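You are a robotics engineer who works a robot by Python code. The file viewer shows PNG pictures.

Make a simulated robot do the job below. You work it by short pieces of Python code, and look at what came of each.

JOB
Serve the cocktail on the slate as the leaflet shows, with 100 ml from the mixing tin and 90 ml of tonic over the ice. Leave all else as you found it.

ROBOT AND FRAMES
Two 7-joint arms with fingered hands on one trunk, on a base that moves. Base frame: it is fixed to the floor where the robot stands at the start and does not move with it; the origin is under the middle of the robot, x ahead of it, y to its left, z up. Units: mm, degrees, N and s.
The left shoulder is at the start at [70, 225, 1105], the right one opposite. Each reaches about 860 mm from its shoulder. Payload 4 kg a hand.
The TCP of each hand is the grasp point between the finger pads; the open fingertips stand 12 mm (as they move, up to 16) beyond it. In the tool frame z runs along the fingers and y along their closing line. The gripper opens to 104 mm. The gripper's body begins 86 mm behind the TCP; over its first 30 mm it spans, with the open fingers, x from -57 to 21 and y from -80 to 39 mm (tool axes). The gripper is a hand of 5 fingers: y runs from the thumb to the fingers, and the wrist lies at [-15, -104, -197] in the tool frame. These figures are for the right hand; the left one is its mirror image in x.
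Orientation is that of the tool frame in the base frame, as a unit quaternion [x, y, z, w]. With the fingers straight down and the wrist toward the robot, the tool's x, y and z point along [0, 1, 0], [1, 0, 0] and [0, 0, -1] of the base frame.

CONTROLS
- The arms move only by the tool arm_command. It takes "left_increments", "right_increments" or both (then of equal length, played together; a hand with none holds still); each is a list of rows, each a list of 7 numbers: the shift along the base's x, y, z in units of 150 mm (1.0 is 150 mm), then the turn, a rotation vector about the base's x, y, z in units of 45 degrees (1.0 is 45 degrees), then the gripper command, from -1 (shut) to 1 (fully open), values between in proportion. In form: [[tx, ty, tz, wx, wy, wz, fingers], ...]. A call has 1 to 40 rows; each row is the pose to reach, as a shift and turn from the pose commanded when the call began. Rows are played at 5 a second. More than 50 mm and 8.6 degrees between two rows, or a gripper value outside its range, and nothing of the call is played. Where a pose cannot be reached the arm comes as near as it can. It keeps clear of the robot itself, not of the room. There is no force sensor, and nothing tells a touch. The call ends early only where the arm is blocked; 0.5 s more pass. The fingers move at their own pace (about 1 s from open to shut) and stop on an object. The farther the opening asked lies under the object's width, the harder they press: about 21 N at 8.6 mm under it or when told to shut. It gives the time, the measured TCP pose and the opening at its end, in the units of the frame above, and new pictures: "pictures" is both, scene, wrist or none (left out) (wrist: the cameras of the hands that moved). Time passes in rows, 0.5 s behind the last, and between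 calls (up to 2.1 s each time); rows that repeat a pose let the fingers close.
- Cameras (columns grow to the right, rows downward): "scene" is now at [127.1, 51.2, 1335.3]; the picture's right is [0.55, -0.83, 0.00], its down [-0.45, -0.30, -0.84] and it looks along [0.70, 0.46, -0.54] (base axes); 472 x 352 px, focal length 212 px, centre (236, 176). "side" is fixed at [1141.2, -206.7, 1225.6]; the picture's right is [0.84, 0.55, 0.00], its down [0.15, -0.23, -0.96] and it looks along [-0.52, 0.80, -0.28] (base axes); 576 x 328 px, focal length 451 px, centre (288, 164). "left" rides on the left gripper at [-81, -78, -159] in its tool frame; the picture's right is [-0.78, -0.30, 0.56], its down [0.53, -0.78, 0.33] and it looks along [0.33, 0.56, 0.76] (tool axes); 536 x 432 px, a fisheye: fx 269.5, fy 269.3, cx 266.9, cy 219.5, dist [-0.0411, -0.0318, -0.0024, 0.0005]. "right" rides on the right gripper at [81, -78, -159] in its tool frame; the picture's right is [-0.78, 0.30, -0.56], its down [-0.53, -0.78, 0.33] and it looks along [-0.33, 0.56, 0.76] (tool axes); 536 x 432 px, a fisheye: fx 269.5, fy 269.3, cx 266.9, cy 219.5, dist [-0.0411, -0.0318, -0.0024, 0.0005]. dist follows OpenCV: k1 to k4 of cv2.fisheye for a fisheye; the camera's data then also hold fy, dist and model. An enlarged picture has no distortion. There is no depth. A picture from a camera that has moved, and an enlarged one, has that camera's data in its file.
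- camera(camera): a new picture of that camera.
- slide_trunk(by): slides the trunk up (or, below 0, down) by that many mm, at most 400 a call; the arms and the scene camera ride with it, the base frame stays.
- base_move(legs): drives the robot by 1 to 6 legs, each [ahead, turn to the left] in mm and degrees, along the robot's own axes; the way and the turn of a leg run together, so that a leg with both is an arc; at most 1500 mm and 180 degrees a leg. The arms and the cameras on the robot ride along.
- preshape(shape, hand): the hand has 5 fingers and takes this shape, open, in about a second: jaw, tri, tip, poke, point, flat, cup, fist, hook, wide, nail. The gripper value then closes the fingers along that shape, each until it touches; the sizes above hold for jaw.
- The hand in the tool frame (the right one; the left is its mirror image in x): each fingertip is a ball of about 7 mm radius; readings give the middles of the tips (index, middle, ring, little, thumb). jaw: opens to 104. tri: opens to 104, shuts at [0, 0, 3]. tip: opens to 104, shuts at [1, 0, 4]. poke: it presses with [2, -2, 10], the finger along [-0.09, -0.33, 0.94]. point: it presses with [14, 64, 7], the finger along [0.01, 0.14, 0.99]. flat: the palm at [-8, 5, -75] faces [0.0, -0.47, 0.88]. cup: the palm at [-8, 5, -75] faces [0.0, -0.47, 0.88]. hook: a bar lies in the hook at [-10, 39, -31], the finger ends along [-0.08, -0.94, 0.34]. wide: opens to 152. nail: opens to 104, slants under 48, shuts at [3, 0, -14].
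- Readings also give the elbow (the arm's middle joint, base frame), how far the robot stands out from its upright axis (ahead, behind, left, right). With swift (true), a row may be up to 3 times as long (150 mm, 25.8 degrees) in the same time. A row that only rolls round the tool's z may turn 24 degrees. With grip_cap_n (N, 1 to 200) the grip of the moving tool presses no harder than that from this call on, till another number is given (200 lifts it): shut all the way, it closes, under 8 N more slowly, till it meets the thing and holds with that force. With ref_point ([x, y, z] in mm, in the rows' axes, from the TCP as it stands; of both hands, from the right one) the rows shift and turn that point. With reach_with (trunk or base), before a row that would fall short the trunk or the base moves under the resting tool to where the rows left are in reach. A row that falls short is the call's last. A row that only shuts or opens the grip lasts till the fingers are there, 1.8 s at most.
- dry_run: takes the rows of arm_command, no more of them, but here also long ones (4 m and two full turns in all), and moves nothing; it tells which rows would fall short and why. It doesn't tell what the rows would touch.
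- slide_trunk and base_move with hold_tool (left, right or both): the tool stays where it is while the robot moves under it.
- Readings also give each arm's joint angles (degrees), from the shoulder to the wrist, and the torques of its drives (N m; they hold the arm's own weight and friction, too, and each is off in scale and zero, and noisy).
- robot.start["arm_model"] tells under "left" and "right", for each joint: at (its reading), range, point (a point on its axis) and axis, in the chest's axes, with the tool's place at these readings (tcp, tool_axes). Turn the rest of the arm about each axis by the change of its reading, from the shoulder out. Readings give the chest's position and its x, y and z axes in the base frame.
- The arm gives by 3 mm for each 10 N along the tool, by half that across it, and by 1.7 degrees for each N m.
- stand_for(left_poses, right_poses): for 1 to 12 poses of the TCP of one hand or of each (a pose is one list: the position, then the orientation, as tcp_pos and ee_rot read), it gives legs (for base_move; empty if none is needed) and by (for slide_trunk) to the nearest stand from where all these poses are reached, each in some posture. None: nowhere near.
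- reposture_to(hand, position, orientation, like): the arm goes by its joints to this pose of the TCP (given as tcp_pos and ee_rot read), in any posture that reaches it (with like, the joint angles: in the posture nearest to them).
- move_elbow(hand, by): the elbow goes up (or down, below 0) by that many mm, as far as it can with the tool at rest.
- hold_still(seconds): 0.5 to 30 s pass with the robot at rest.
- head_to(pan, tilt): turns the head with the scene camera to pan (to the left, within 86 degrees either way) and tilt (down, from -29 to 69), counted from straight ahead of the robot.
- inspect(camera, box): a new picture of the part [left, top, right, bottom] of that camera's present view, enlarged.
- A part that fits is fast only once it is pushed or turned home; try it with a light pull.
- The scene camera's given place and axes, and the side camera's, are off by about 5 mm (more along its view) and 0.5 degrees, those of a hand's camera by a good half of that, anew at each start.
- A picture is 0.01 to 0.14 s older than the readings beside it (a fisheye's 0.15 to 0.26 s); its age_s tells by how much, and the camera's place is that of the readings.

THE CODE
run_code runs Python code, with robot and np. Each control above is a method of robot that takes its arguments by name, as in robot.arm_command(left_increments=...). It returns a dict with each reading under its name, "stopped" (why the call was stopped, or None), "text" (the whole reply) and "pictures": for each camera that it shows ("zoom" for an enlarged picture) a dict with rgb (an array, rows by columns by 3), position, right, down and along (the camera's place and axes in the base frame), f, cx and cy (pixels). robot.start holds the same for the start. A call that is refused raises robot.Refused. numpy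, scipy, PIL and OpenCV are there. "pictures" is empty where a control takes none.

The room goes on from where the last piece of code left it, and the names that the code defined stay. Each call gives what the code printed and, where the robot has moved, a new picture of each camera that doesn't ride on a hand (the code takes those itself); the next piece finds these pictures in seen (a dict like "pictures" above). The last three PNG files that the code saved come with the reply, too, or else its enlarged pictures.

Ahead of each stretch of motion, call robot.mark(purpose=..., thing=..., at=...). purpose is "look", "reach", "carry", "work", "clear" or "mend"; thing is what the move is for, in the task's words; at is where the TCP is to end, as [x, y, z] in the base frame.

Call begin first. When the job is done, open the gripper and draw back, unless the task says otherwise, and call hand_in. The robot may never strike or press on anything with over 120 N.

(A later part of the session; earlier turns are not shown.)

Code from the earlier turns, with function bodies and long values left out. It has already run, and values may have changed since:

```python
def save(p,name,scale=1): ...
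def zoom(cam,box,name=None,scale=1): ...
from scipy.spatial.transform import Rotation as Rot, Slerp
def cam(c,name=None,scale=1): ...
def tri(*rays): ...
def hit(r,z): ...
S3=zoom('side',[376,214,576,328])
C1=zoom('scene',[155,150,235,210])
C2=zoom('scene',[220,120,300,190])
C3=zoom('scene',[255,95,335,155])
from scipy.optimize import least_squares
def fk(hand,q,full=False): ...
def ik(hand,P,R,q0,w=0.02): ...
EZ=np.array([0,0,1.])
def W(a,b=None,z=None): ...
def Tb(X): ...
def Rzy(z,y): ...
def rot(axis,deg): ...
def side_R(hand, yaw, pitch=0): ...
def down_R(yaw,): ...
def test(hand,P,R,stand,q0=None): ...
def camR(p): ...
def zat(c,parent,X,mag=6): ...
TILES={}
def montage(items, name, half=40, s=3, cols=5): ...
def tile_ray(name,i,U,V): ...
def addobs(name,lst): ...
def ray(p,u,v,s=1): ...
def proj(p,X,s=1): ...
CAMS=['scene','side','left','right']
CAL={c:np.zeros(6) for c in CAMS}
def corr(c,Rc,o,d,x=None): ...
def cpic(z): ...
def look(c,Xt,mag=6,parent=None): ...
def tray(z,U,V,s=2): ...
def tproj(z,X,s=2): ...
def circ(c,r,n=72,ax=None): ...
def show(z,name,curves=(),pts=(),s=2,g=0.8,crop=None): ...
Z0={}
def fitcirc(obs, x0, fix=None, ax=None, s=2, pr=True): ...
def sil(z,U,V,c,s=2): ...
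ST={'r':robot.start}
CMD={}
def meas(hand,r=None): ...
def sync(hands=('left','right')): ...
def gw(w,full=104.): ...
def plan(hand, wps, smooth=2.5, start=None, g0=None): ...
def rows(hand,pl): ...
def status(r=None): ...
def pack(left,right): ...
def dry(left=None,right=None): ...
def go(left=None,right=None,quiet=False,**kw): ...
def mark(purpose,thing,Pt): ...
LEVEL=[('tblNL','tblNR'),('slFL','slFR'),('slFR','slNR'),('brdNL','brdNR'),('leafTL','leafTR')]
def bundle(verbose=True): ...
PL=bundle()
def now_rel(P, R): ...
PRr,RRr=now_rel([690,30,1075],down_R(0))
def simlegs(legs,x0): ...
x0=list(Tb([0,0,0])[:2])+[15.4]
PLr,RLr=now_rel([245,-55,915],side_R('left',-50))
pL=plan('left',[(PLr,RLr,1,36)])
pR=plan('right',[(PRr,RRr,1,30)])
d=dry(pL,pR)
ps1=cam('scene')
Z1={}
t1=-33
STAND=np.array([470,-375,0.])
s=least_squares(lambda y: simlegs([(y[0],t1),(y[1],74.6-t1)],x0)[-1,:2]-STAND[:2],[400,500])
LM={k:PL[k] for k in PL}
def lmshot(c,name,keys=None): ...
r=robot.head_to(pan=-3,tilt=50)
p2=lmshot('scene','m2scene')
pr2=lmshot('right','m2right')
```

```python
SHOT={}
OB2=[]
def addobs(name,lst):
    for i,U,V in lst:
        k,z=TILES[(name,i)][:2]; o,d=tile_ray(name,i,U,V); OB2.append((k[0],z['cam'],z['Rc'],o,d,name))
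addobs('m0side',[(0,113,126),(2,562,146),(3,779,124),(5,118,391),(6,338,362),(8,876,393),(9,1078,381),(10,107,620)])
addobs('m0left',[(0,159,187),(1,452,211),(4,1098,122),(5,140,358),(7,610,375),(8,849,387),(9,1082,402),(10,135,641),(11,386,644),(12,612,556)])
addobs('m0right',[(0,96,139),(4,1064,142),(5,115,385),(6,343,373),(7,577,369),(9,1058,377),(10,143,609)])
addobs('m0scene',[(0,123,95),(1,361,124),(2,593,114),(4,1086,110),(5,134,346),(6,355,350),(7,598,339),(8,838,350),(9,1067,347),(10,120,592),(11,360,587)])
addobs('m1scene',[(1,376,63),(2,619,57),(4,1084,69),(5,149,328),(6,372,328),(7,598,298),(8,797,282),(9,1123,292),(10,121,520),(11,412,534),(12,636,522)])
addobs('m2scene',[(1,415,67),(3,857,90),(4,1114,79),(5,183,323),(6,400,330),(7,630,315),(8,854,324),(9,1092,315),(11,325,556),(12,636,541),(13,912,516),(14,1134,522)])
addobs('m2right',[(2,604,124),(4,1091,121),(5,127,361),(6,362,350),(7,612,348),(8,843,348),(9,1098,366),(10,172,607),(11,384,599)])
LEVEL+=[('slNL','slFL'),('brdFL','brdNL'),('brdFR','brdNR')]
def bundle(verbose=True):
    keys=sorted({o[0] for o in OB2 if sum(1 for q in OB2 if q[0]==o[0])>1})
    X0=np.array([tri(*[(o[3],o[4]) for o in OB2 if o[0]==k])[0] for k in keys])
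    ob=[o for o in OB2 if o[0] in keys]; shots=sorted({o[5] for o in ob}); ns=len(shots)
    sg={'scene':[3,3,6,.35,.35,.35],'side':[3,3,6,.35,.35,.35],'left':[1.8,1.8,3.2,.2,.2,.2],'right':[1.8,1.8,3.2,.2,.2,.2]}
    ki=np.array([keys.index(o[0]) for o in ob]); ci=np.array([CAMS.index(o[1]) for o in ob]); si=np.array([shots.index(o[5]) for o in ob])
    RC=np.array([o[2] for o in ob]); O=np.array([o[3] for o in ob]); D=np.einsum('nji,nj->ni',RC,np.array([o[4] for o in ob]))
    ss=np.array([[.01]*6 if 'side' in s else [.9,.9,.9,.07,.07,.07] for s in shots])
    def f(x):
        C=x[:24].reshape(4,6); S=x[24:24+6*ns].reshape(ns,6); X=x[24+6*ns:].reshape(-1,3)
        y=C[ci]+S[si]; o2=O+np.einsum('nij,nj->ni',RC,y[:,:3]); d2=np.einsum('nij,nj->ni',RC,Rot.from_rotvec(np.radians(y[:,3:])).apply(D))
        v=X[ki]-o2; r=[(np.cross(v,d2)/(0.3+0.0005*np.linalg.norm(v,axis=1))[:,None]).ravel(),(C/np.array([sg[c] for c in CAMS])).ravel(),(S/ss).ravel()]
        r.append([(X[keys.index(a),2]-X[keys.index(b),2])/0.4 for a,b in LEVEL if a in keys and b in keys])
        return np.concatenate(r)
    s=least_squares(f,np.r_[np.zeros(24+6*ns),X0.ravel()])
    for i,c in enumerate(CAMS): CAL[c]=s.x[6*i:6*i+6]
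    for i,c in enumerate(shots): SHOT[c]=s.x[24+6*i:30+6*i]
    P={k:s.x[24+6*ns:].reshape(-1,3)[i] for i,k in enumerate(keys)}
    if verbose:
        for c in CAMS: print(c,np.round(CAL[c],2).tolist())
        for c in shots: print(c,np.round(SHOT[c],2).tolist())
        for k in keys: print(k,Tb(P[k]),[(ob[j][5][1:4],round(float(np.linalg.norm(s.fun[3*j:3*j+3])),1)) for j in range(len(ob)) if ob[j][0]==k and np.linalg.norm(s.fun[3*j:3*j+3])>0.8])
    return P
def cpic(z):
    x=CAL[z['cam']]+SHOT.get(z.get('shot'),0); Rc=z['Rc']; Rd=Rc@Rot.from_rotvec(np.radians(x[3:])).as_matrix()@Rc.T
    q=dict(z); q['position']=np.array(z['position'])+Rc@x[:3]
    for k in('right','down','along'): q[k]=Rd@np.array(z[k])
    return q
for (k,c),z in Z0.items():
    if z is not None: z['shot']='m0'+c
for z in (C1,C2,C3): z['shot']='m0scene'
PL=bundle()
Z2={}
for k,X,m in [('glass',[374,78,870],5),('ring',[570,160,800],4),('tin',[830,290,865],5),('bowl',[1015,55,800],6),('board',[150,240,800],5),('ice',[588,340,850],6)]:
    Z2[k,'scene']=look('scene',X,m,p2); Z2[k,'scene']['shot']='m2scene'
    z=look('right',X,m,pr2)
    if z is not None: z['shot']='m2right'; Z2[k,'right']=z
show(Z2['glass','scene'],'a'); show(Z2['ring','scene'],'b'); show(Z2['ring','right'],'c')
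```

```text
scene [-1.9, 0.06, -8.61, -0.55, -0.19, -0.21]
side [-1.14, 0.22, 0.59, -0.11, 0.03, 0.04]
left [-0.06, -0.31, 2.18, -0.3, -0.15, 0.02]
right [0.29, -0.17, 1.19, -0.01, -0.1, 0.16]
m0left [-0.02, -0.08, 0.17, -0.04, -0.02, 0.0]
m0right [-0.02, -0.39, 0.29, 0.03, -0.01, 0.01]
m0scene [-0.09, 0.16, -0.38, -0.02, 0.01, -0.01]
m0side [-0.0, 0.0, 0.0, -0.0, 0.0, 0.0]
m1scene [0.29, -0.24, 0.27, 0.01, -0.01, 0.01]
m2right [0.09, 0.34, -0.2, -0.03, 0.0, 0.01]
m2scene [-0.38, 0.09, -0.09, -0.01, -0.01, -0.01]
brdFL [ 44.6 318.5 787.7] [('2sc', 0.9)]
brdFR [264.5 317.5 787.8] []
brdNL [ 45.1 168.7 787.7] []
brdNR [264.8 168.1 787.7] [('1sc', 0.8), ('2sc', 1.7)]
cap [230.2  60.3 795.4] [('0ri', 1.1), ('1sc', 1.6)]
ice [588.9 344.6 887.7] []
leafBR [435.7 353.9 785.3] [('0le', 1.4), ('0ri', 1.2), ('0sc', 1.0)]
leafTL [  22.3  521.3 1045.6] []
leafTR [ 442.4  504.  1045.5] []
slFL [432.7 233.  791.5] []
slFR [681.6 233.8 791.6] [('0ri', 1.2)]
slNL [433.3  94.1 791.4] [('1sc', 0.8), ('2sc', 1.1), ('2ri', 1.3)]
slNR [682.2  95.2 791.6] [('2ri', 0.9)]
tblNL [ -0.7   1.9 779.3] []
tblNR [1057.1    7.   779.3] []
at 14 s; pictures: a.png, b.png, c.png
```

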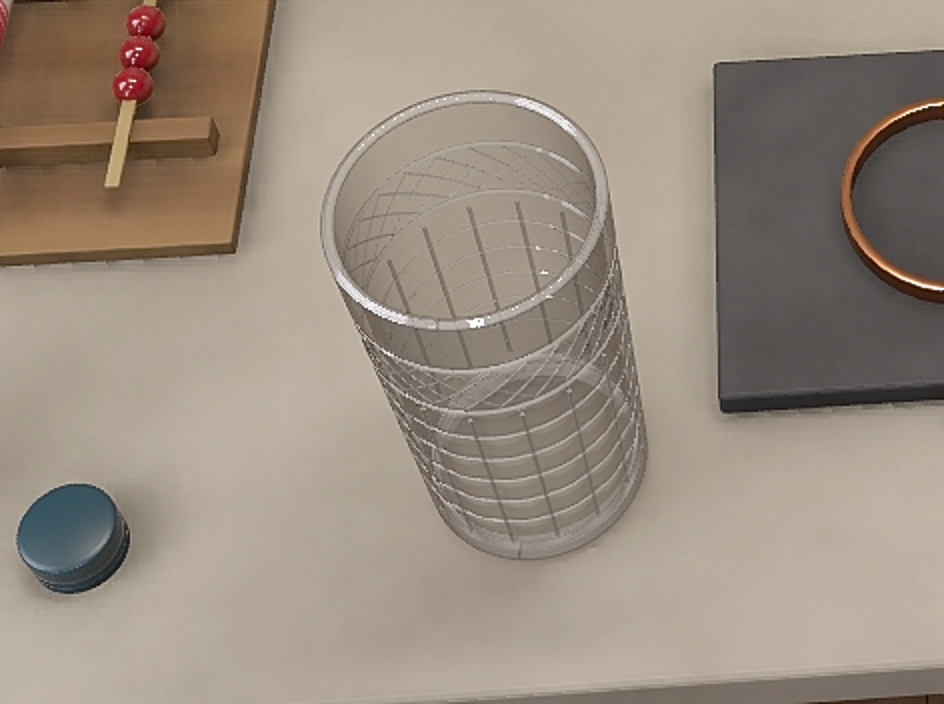

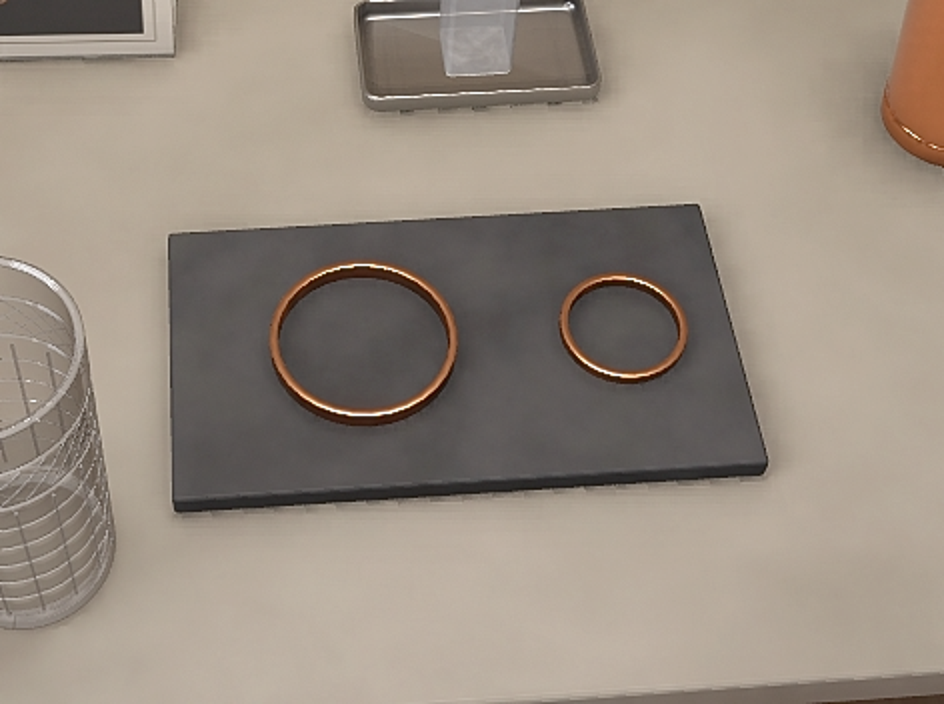

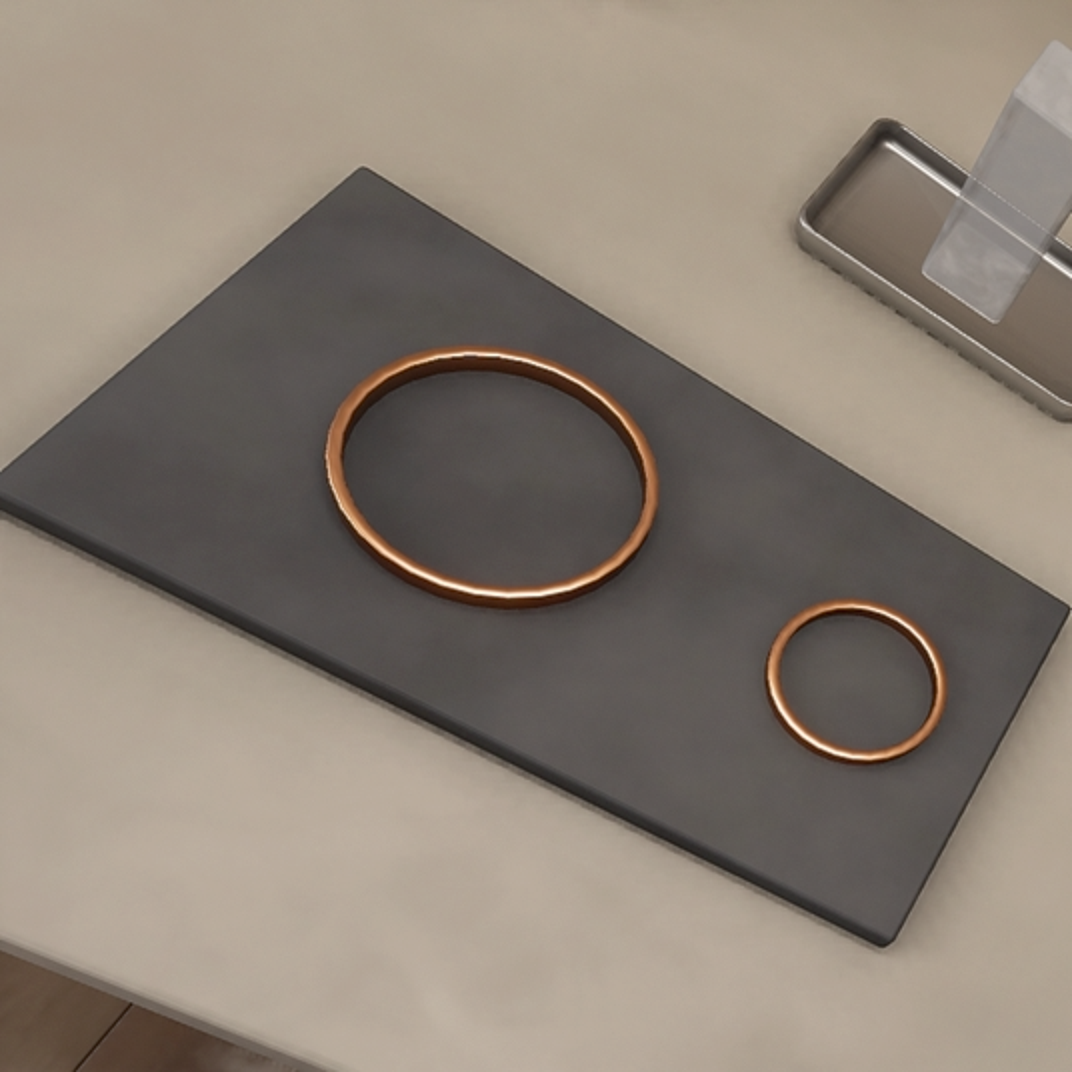

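```python
rb=fitcirc([(S3,[(263,443),(300,403),(370,392),(460,411),(517,449),(546,491),(515,532),(440,542),(350,520),(287,481)]),
 (Z2['ring','scene'],[(275,342),(300,289),(362,266),(425,286),(455,338),(430,391),(367,414),(303,393)]),
 (Z2['ring','right'],[(335,455),(375,382),(470,354),(580,384),(651,480),(615,563),(515,595),(400,563)])],[517,163,800,39])
print('inner',fitcirc([(Z2['ring','right'],[(343,455),(644,485),(515,588)]),(S3,[(270,445),(538,490)])],rb,fix=[0,1,2]))
rs=fitcirc([(Z2['ring','scene'],[(563,326),(580,290),(618,278),(660,290),(684,327),(668,364),(628,377),(586,363)]),(Z2['ring','right'],[(772,675),(795,625),(850,606),(910,626),(940,685),(917,738),(860,757),(800,735)])],[627,163,rb[2],26],fix=[2])
print('inner',fitcirc([(Z2['ring','right'],[(779,675),(933,688),(860,751)])],rs,fix=[0,1,2]))
rim=fitcirc([(Z0['gtop','side'],[(316,150),(400,80),(528,61),(645,71),(740,95),(838,182),(760,246),(645,258),(490,250),(370,212)]),(Z0['glass','scene'],[(390,165),(430,130),(490,120),(560,133),(597,170),(560,202),(500,211),(430,200)]),
 (Z2['glass','scene'],[(327,225),(372,137),(480,96),(560,121),(603,195),(565,277),(476,322),(385,312)])],[376,82,932,35])
foot=fitcirc([(Z0['gbot','side'],[(327,485),(370,566),(470,612),(580,628),(700,612),(770,572),(801,510)]),(Z0['glass','scene'],[(389,505),(420,541),(480,556),(540,544),(571,505)]),(Z2['glass','scene'],[(440,512),(480,550),(530,560),(600,537),(647,465)])],[376,82,784,33])
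print('rim outer',fitcirc([(Z0['gtop','side'],[(304,150),(850,182)])],rim,fix=[0,1,2]))
z=look('scene',[230,-90,915],4); show(z,'a')
pl2=cam('left','b.png',2)
```

```text
[518.1 163.1 800.8  38.9] rms px 1.5
[518.1 163.1 800.8  37. ] rms px 0.8
inner [518.1 163.1 800.8  37. ]
[632.2 161.7 800.8  26. ] rms px 1.7
[632.2 161.7 800.8  23.6] rms px 0.7
inner [632.2 161.7 800.8  23.6]
[374.   80.9 929.8  37.2] rms px 1.4
[374.2  80.6 781.7  35.5] rms px 1.8
[374.   80.9 929.8  38.9] rms px 0.5
rim outer [374.   80.9 929.8  38.9]
at 14 s; pictures: a.png, b.png
```

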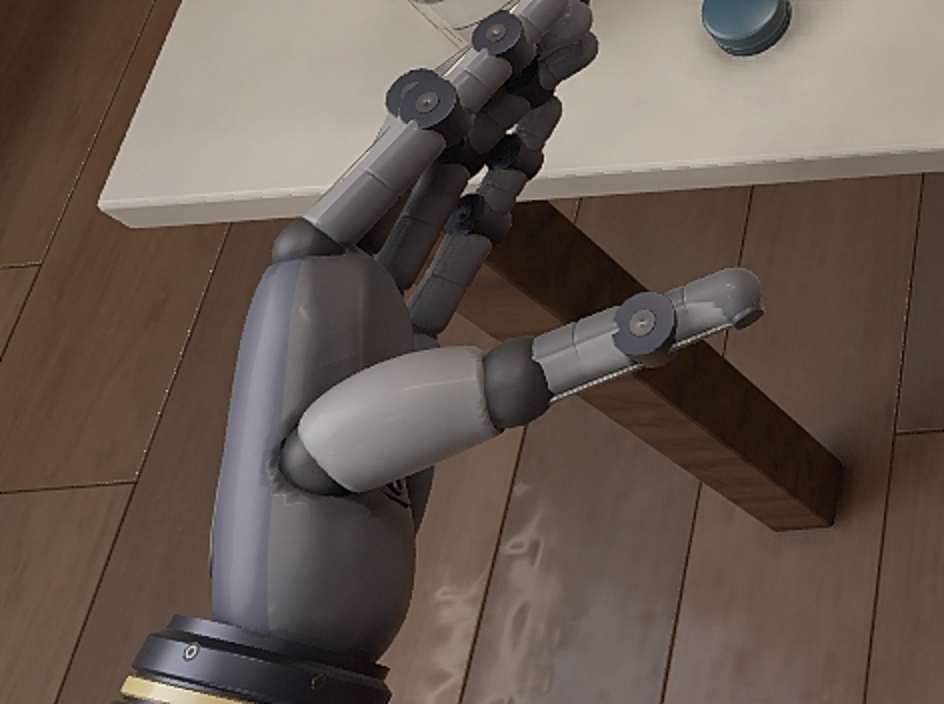

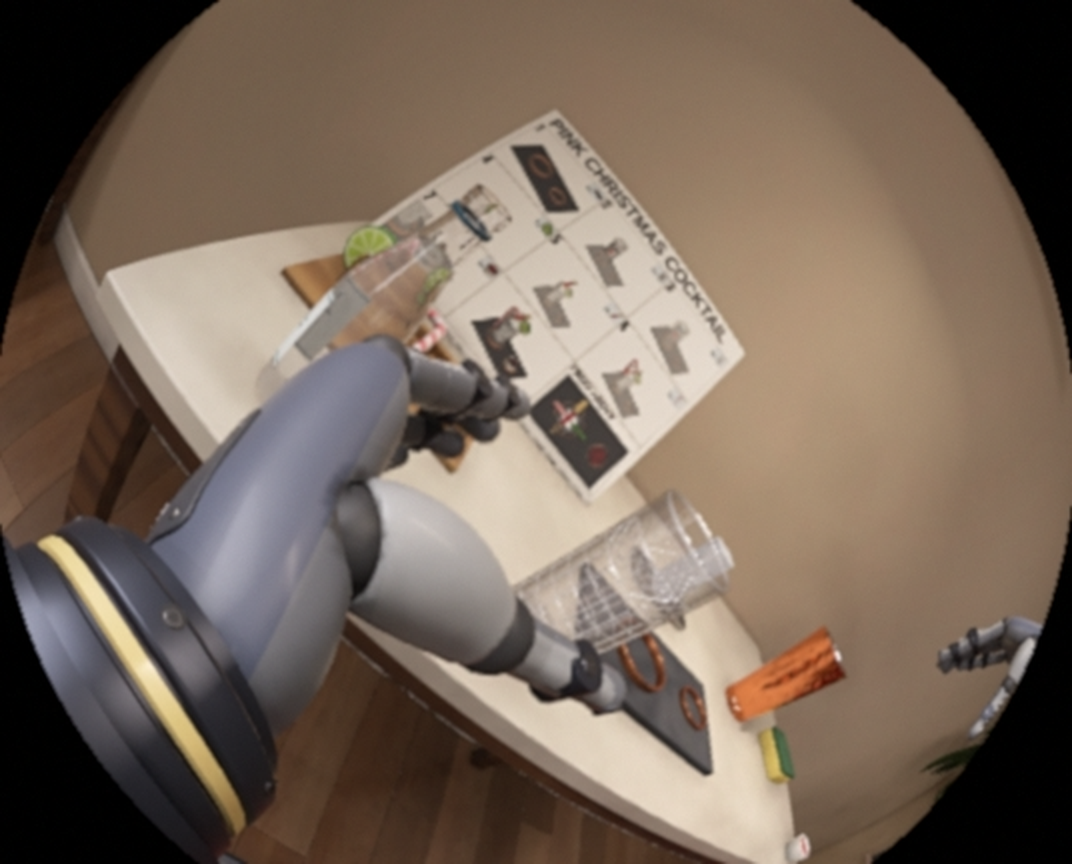

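```python
Ph,Rh=meas('left')
def intool(z,U,V,x,Ph,Rh,s=2):
    o,d=tray(z,U,V,s); o=Rh.T@(o-Ph); d=Rh.T@d; return o+d*(x-o[0])/d[0]
for n,U,V,x in [('MCP',305,252,-8),('PIP',428,103,-15),('DIP',497,33,-14),('thumb base',310,460,-5),('thumb MCP',515,383,0),('thumb IP',643,321,-9),('thumb tip',738,295,0),('thenar edge',430,346,0),('palm edge',390,265,0),('thenar/palm',400,345,0),('flange',260,660,0)]:
    print(n,intool(z,U,V,x,Ph,Rh))
```

```text
MCP [ -8.   31.6 -78.6]
PIP [-15.   46.2 -34.1]
DIP [-14.   54.5  -9.9]
thumb base [ -5.  -22.2 -98.3]
thumb MCP [  0. -38. -51.]
thumb IP [ -9.  -51.2 -16.3]
thumb tip [ -0.  -58.3   5.7]
thenar edge [  0.  -12.7 -64.3]
palm edge [  0.   16.8 -64. ]
thenar/palm [  0.   -6.7 -70.4]
flange [   0.   -57.2 -125.8]
at 14 s; pictures: none, as the robot has not moved
```

```python
GL0=np.array([374.1,80.8,780.]); RB=np.array([518.1,163.1,792.]); RS=np.array([632.2,161.7,792.])
Rg=side_R('left',-45); dz=Rg[:,2]
Pg=np.array([GL0[0],GL0[1],880])+3*dz
mark('reach','glass',Pg)
pL=plan('left',[(Pg-75*dz+[0,0,3],Rg,1,30),(Pg,Rg,1,18)])
d=dry(pL)
if 'short' not in d['text']: go(pL)
z=look('scene',[360,70,880],4); show(z,'a',[circ([GL0[0],GL0[1],929.8],37.2)]); 
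```

```text
every row is in reach
left fingertips at the last pose, as now bent (base frame): [[815.0, 506.0, 887.0], [815.0, 508.0, 870.0], [811.0, 507.0, 853.0], [796.0, 495.0, 838.0], [872.0, 404.0, 881.0]]
t 17.1 stopped None
left [375.5  82.  880.3] err [-0.7 -1.   0.3] [ 0.4 -0.3 -0.1] w 103.4 q [-28.4, -6.4, -6.4, 113.4, 134.4, -6.0, -53.1] elbow [ 280.  -438.7  906.6]
right [ 701.5   32.9 1073.5] err [ 1.4 -1.1  0.9] [0.1 0.  0. ] w 103.6 q [100.0, 69.2, -83.9, 142.0, -111.0, 85.8, -106.9] elbow [1002.4 -182.3 1229.5]
at 17 s; pictures: scene, side, a.png
```

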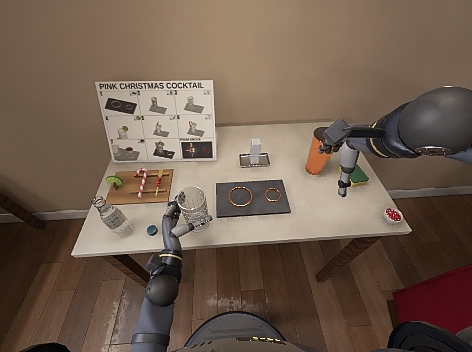

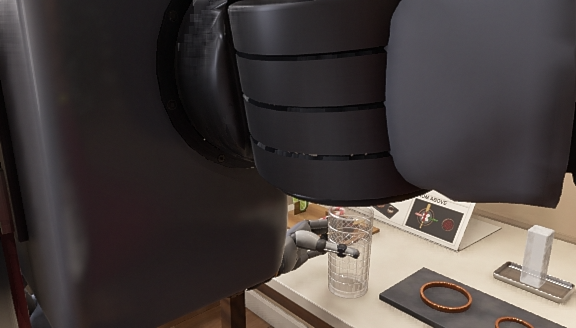

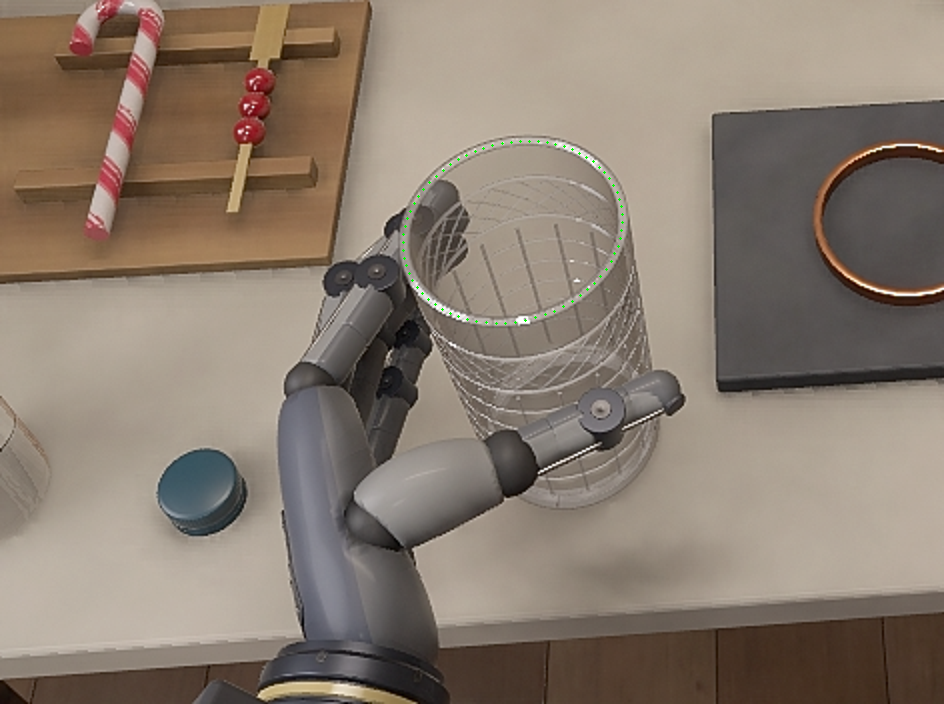

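```python
def grip(hand,g,n=1,**kw):
    P,R=CMD[hand]; return go(**{hand:[(P,R,g)]*n},**kw)
grip('left',gw(58))
print(ST['r']['left_fingertips'])
z=look('scene',[360,70,880],4); show(z,'a',[circ([GL0[0],GL0[1],929.8],37.2)]); 
z2=look('side',[374,81,860],3); show(z2,'b',[circ([GL0[0],GL0[1],929.8],37.2),circ([GL0[0],GL0[1],781.7],35.5)]); 
```

```text
t 18.4 stopped None
left [375.8  81.7 880.2] err [-0.4 -1.2  0.2] [ 0.5 -0.2 -0.1] w 69.5 q [-28.5, -6.4, -6.4, 113.4, 134.4, -6.0, -53.1] elbow [ 280.  -438.7  906.6]
right [ 701.6   32.8 1073.4] err [ 1.6 -1.1  0.8] [0.1 0.  0. ] w 103.6 q [100.0, 69.2, -83.9, 142.0, -111.0, 85.8, -106.9] elbow [1002.4 -182.3 1229.5]
[[-6.1, 42.1, 4.5], [11.1, 42.7, 3.9], [27.6, 42.6, -0.3], [42.8, 41.6, -11.7], [0.3, -41.0, 3.3]]
at 18 s; pictures: scene, side, a.png, b.png
```

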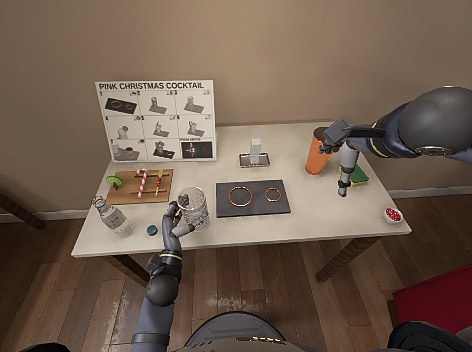

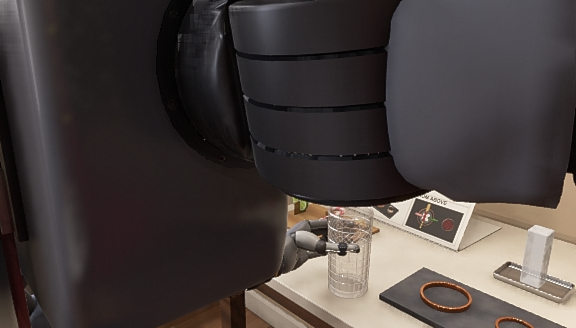

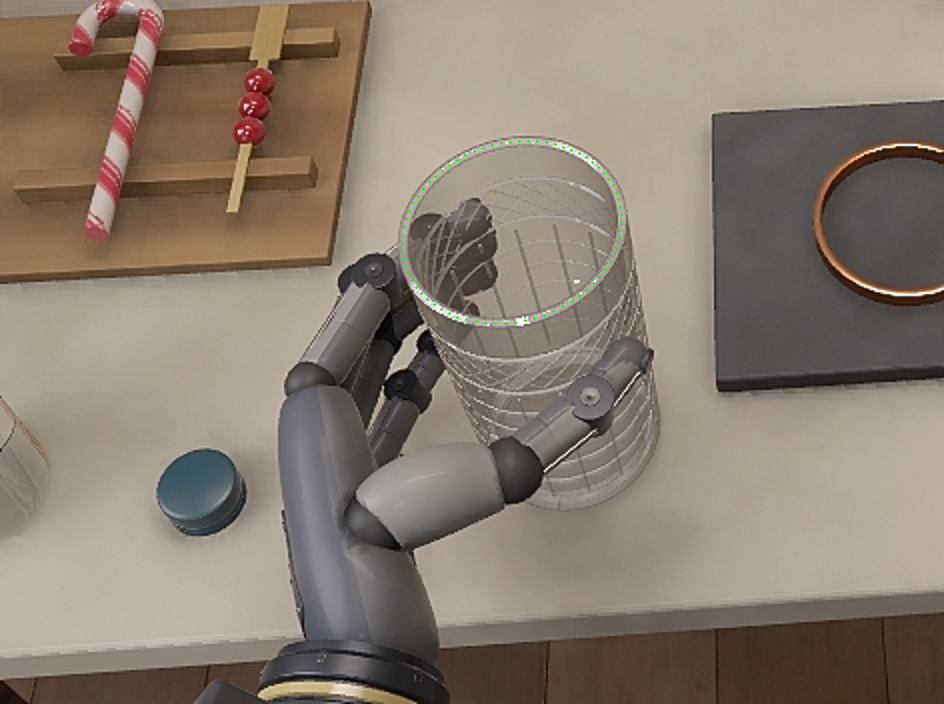

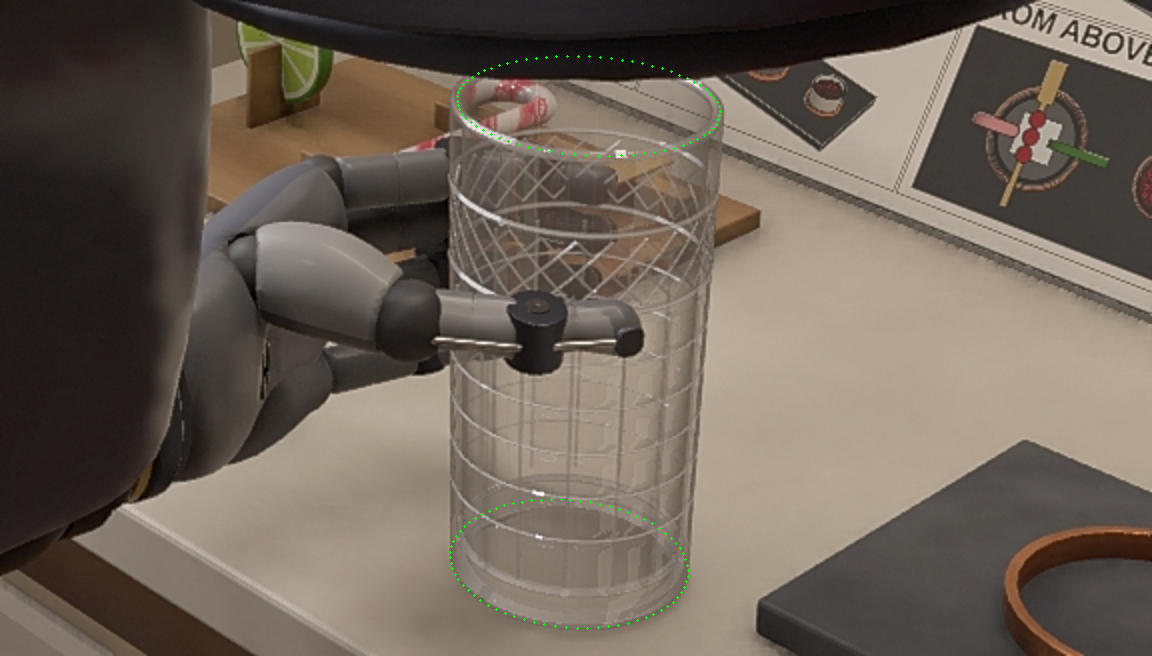

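```python
Pp=Pg+(RB-GL0)
mark('carry','glass',Pp)
pL=plan('left',[(Pg+[0,0,38],None,None,16),(Pp+[-15,-9,32],None,None,24),(Pp+[0,0,16],None,None,10)])
d=dry(pL)
if 'short' not in d['text']: go(pL)
cs=[circ(RB+[0,0,16+1.7],35.5),circ(RB+[0,0,16+149.8],37.2)]
za=look('scene',[518,163,880],5); show(za,'a',cs)
zb=look('side',[518,163,830],5); show(zb,'b',cs)
zc=look('right',[518,163,860],4); show(zc,'c',cs)
```

```text
every row is in reach
left fingertips at the last pose, as now bent (base frame): [[985.0, 534.0, 915.0], [985.0, 534.0, 898.0], [981.0, 532.0, 881.0], [971.0, 525.0, 867.0], [1025.0, 461.0, 909.0]]
t 21.9 stopped None
left [520.7 163.7 908.6] err [ 0.5 -1.6  0.6] [ 0.2  0.  -0.1] w 64.4 q [-4.3, -4.2, -33.3, 98.0, 97.4, 26.3, -14.9] elbow [ 283.4 -305.1  878.4]
right [ 701.5   33.3 1073.3] err [ 1.5 -0.6  0.7] [0.1 0.  0. ] w 103.6 q [99.9, 69.2, -84.0, 142.1, -111.1, 85.7, -106.9] elbow [1002.4 -182.3 1229.5]
at 22 s; pictures: scene, side, a.png, b.png, c.png
```

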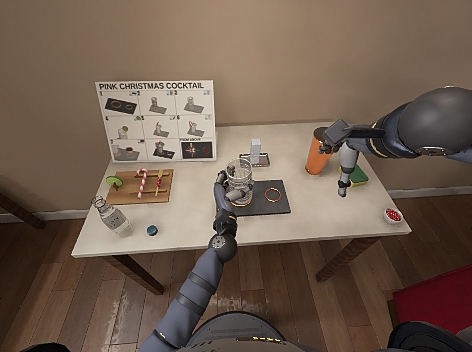

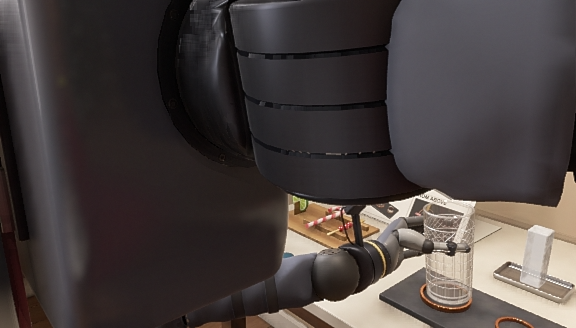

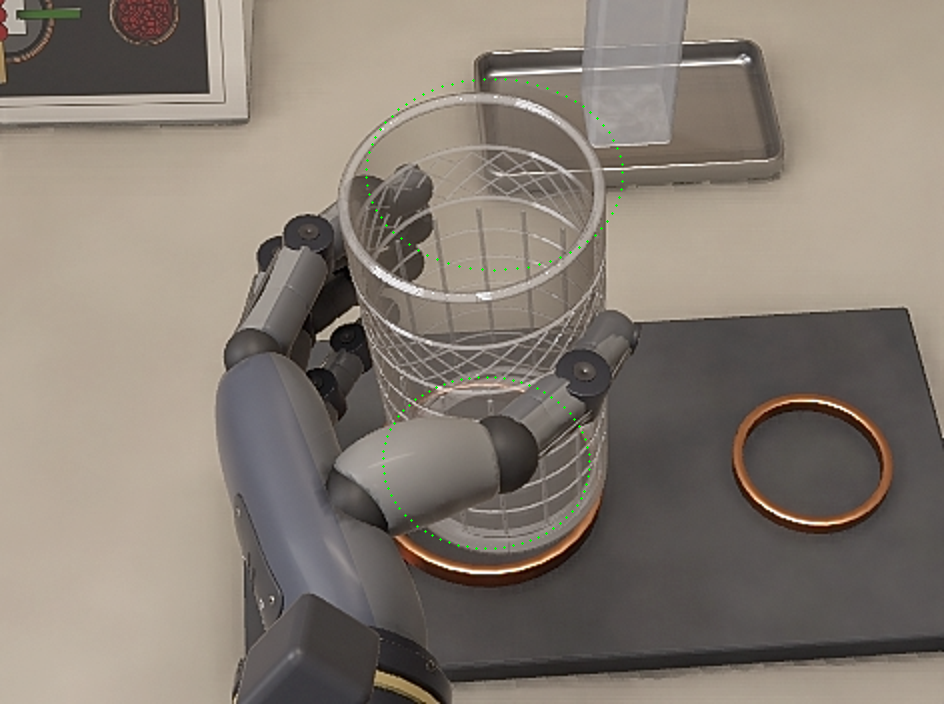

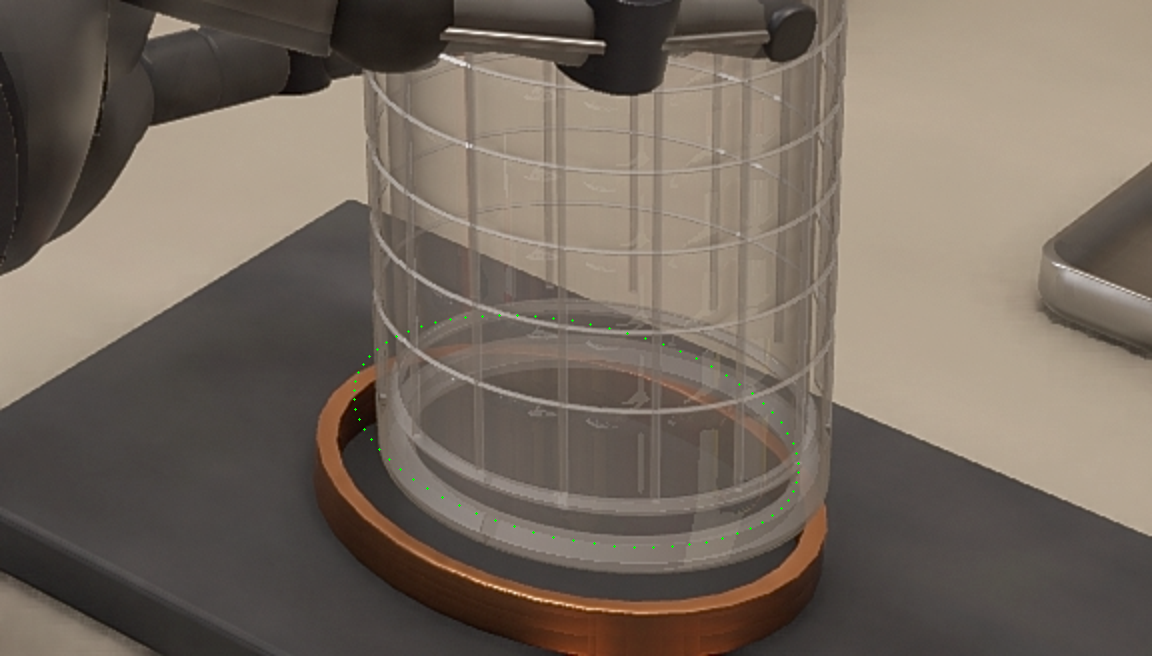

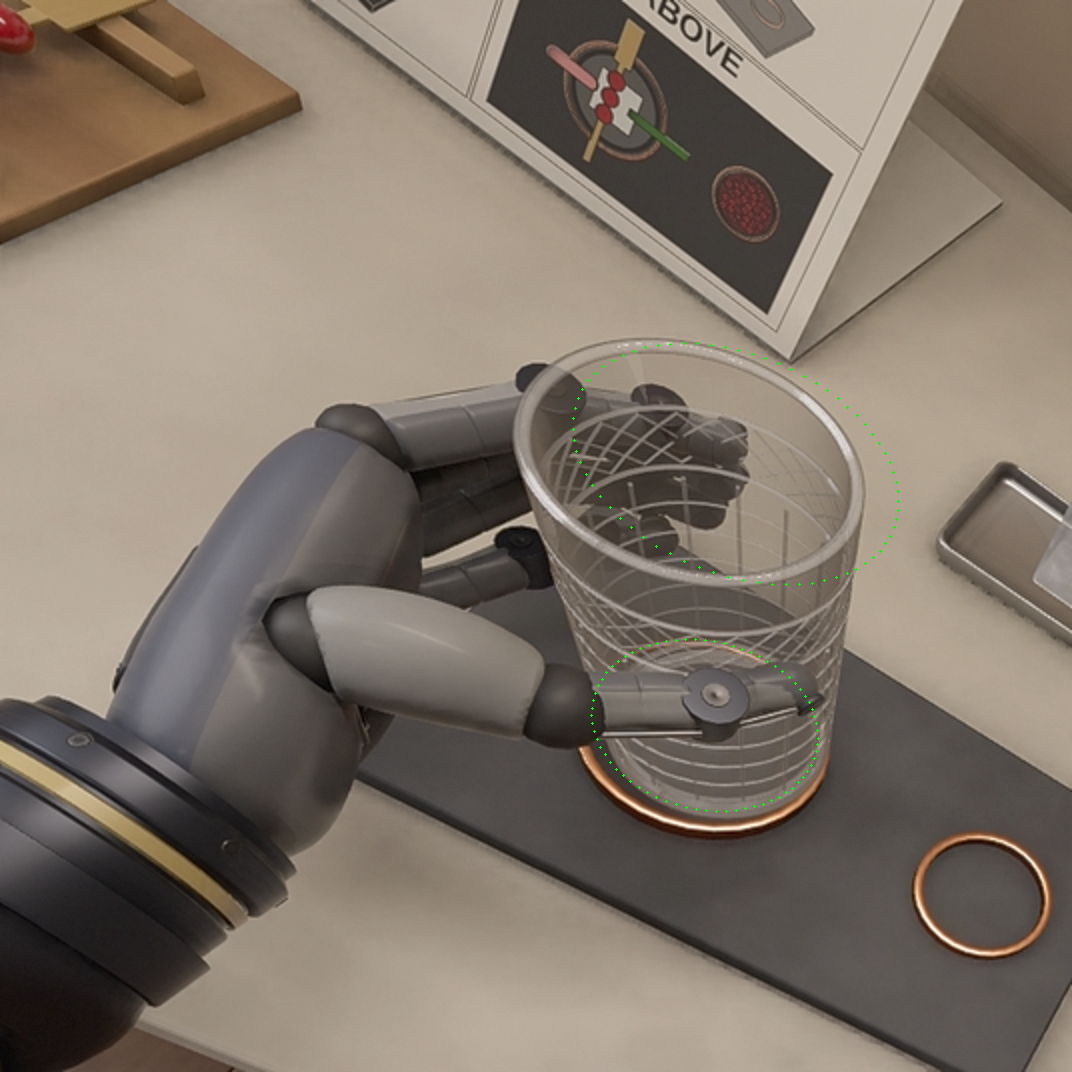

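```python
def fitbody(obs,x0,s=2):
    # obs: (pic,h,r,[pts]) circles at height h above the base point; x=(a,b,z,rx,ry)
    def f(x):
        R=Rot.from_rotvec(np.radians([x[3],x[4],0])).as_matrix(); out=[]
        for z,h,r,pts in obs:
            uv=tproj(z,circ(x[:3]+R[:,2]*h,r,360,R),s); c=uv.mean(0)
            for p in pts:
                p=np.array(p,float); i=min(np.argmin(np.linalg.norm(uv-p,axis=1)),359); t=uv[i+1]-uv[i-1 if i else 359]; n=np.array([t[1],-t[0]])/np.linalg.norm(t)
                out.append((p-uv[i])@n*np.sign((uv[i]-c)@n))
        return np.array(out)
    sol=least_squares(f,np.array(x0,float)); print(np.round(sol.x,1),'rms',round(float(np.sqrt(np.mean(sol.fun**2))),1))
    return sol.x[:3],Rot.from_rotvec(np.radians([sol.x[3],sol.x[4],0])).as_matrix()
za['shot']='m2scene'; zc['shot']='m2right'
Pb,Rb=fitbody([(za,149.8,37.2,[(345,205),(385,127),(473,97),(560,123),(600,195),(565,268),(485,297),(390,277)]),
(zc,149.8,37.2,[(521,440),(560,367),(650,345),(760,374),(835,440),(856,500),(820,565),(750,578),(640,555),(555,505)]),
(zb,1.7,35.5,[(381,455),(430,515),(520,555),(640,573),(750,558),(815,520)]),(za,1.7,35.5,[(450,543),(507,553),(570,535)])],[520,163,808,3,-3])
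print(ST['r']['left_fingertips'])
Ph,Rh=CMD['left']; print('axis in tool',Rh.T@Rb[:,2]*100, 'centre at grip height',Rh.T@(Pb+100*Rb[:,2]-Ph))
```

```text
[524.5 161.7 805.6   1.8  -5.6] rms 3.1
[[-6.3, 39.8, 3.4], [11.4, 40.4, 3.3], [28.1, 40.7, -0.1], [43.5, 40.0, -12.6], [0.3, -41.0, 3.3]]
axis in tool [-99.5   4.7  -9. ] centre at grip height [ 2.9 -0.8 -8.5]
at 22 s; pictures: none, as the robot has not moved
```

```python
def align(a,b):
    v=np.cross(a,b); s=np.linalg.norm(v); return Rot.from_rotvec(v/s*np.arctan2(s,a@b)).as_matrix() if s>1e-9 else np.eye(3)
def place_pose(hand,Pobj,Robj_turn,Ptarget):
    Ph,Rh=CMD[hand]; return Ptarget+Robj_turn@(Ph-Pobj), Robj_turn@Rh
P1,R1=place_pose('left',Pb,align(Rb[:,2],EZ),RB+[0,0,13])
go(plan('left',[(P1,R1,None,6,3)],smooth=1))
cs=[circ(RB+[0,0,13+1.7],35.5),circ(RB+[0,0,13+149.8],37.2),circ(RB+[0,0,8.8],38.9)]
za=look('scene',[518,163,880],5); show(za,'a',cs)
zb=look('side',[518,163,830],5); show(zb,'b',cs)
zc=look('right',[518,163,860],4); show(zc,'c',cs)
```

```text
t 22.9 stopped None
left [523.2 167.6 908.1] err [-0.6 -2.2  0.9] [-0.1 -0.   0.1] w 64.4 q [-0.6, -0.9, -37.5, 99.2, 108.6, 32.7, -26.6] elbow [ 263.5 -286.6  875.9]
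right [ 701.5   33.3 1073.3] err [ 1.5 -0.6  0.7] [0.1 0.  0. ] w 103.6 q [99.9, 69.2, -84.0, 142.1, -111.1, 85.7, -106.9] elbow [1002.4 -182.3 1229.5]
at 23 s; pictures: scene, side, a.png, b.png, c.png
```

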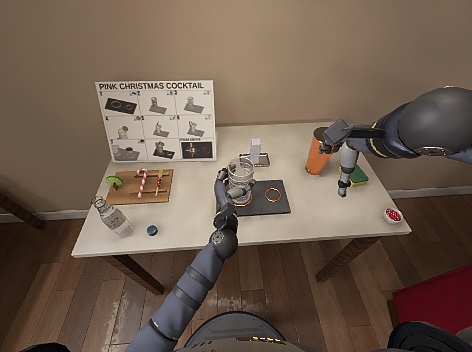

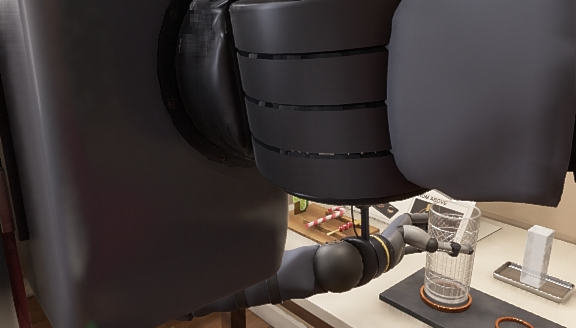

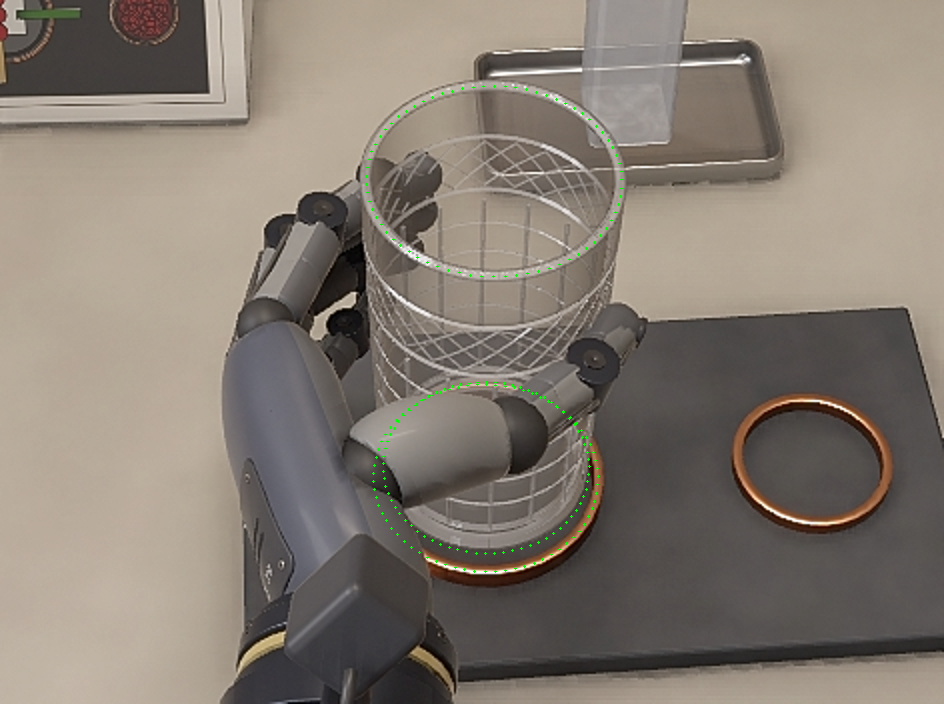

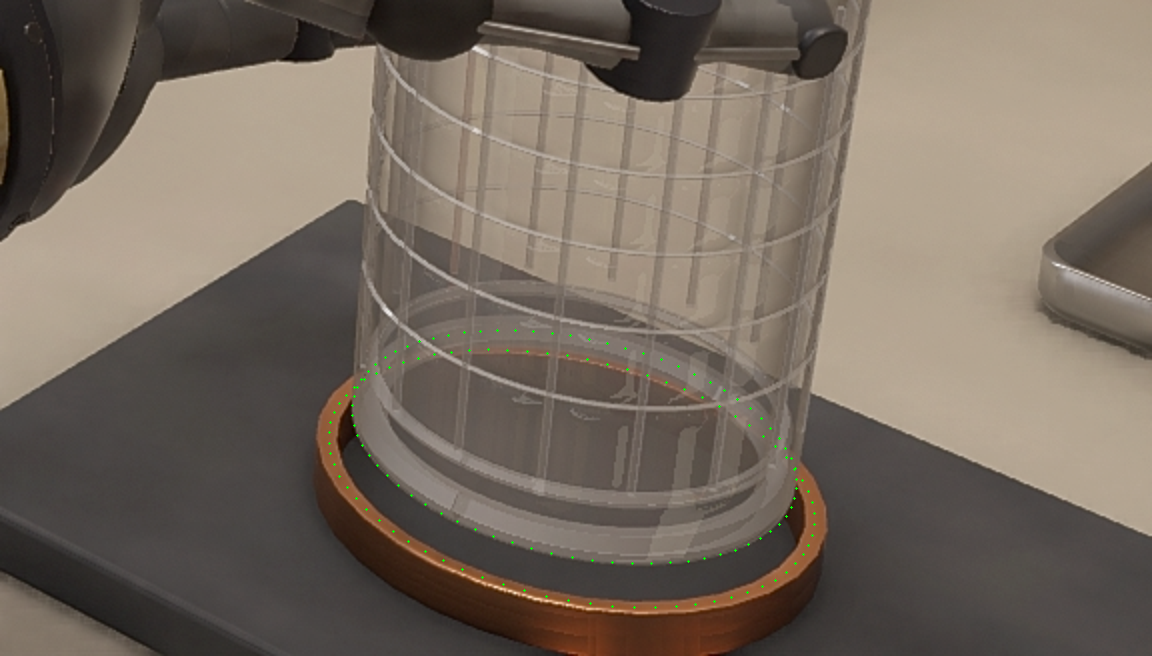

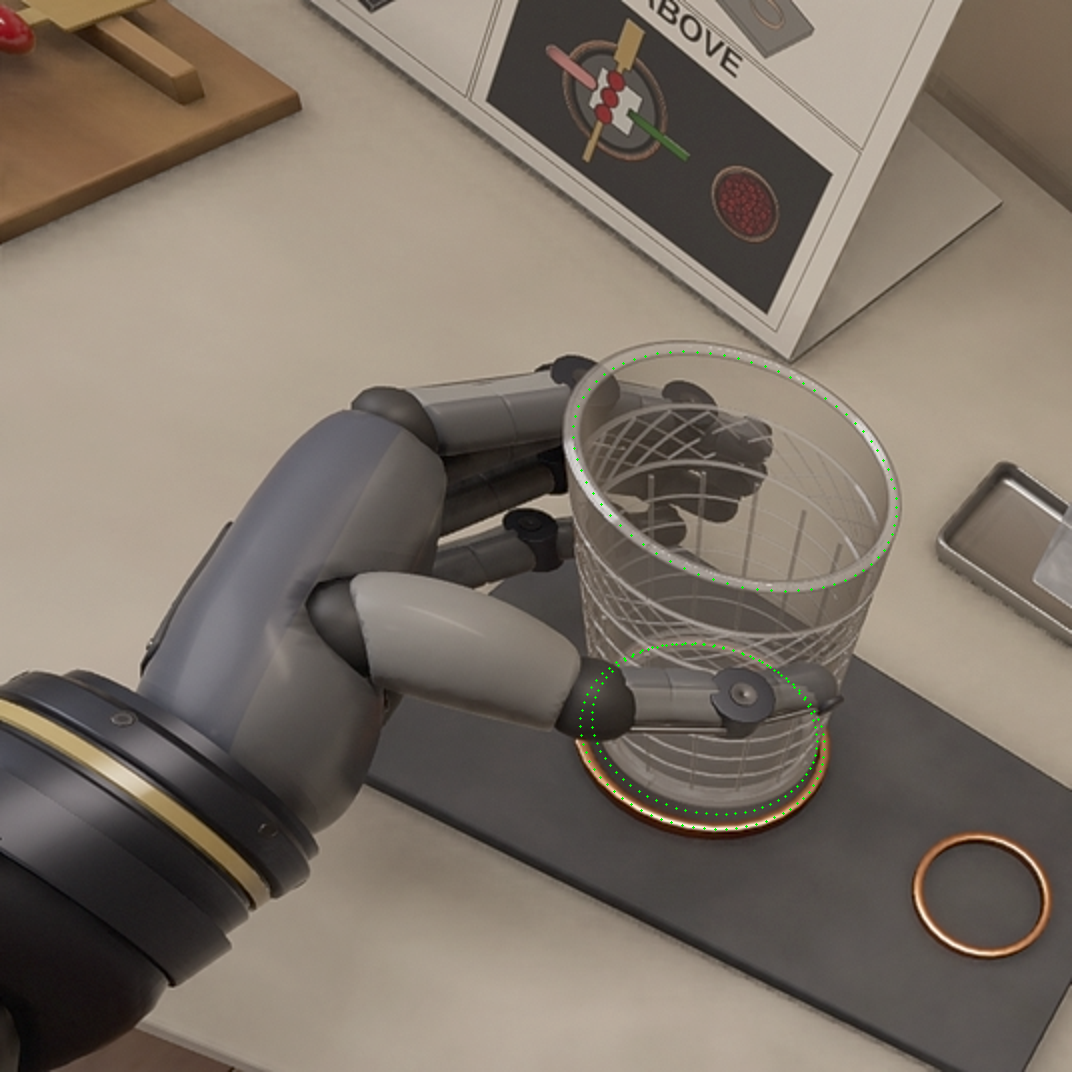

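```python
go(plan('left',[(CMD['left'][0]+[0,0,-13.3],None,None,5)],smooth=1.2))
cs=[circ(RB+[0,0,1.7],35.5),circ(RB+[0,0,149.8],37.2)]
zb=look('side',[518,163,870],2.8); show(zb,'b',cs)
za=look('scene',[518,163,880],5); show(za,'a',cs)
```

```text
t 24.2 stopped None
left [523.2 168.9 895.1] err [-0.5 -0.8  1.2] [ 0.  -0.2 -0.1] w 64.4 q [3.1, 3.8, -43.2, 97.0, 107.6, 37.9, -19.2] elbow [ 238.7 -264.6  876.6]
right [ 701.6   33.2 1073.3] err [ 1.5 -0.7  0.7] [0.1 0.  0. ] w 103.6 q [99.9, 69.2, -84.0, 142.1, -111.1, 85.7, -106.9] elbow [1002.4 -182.3 1229.5]
at 24 s; pictures: scene, side, b.png, a.png
```

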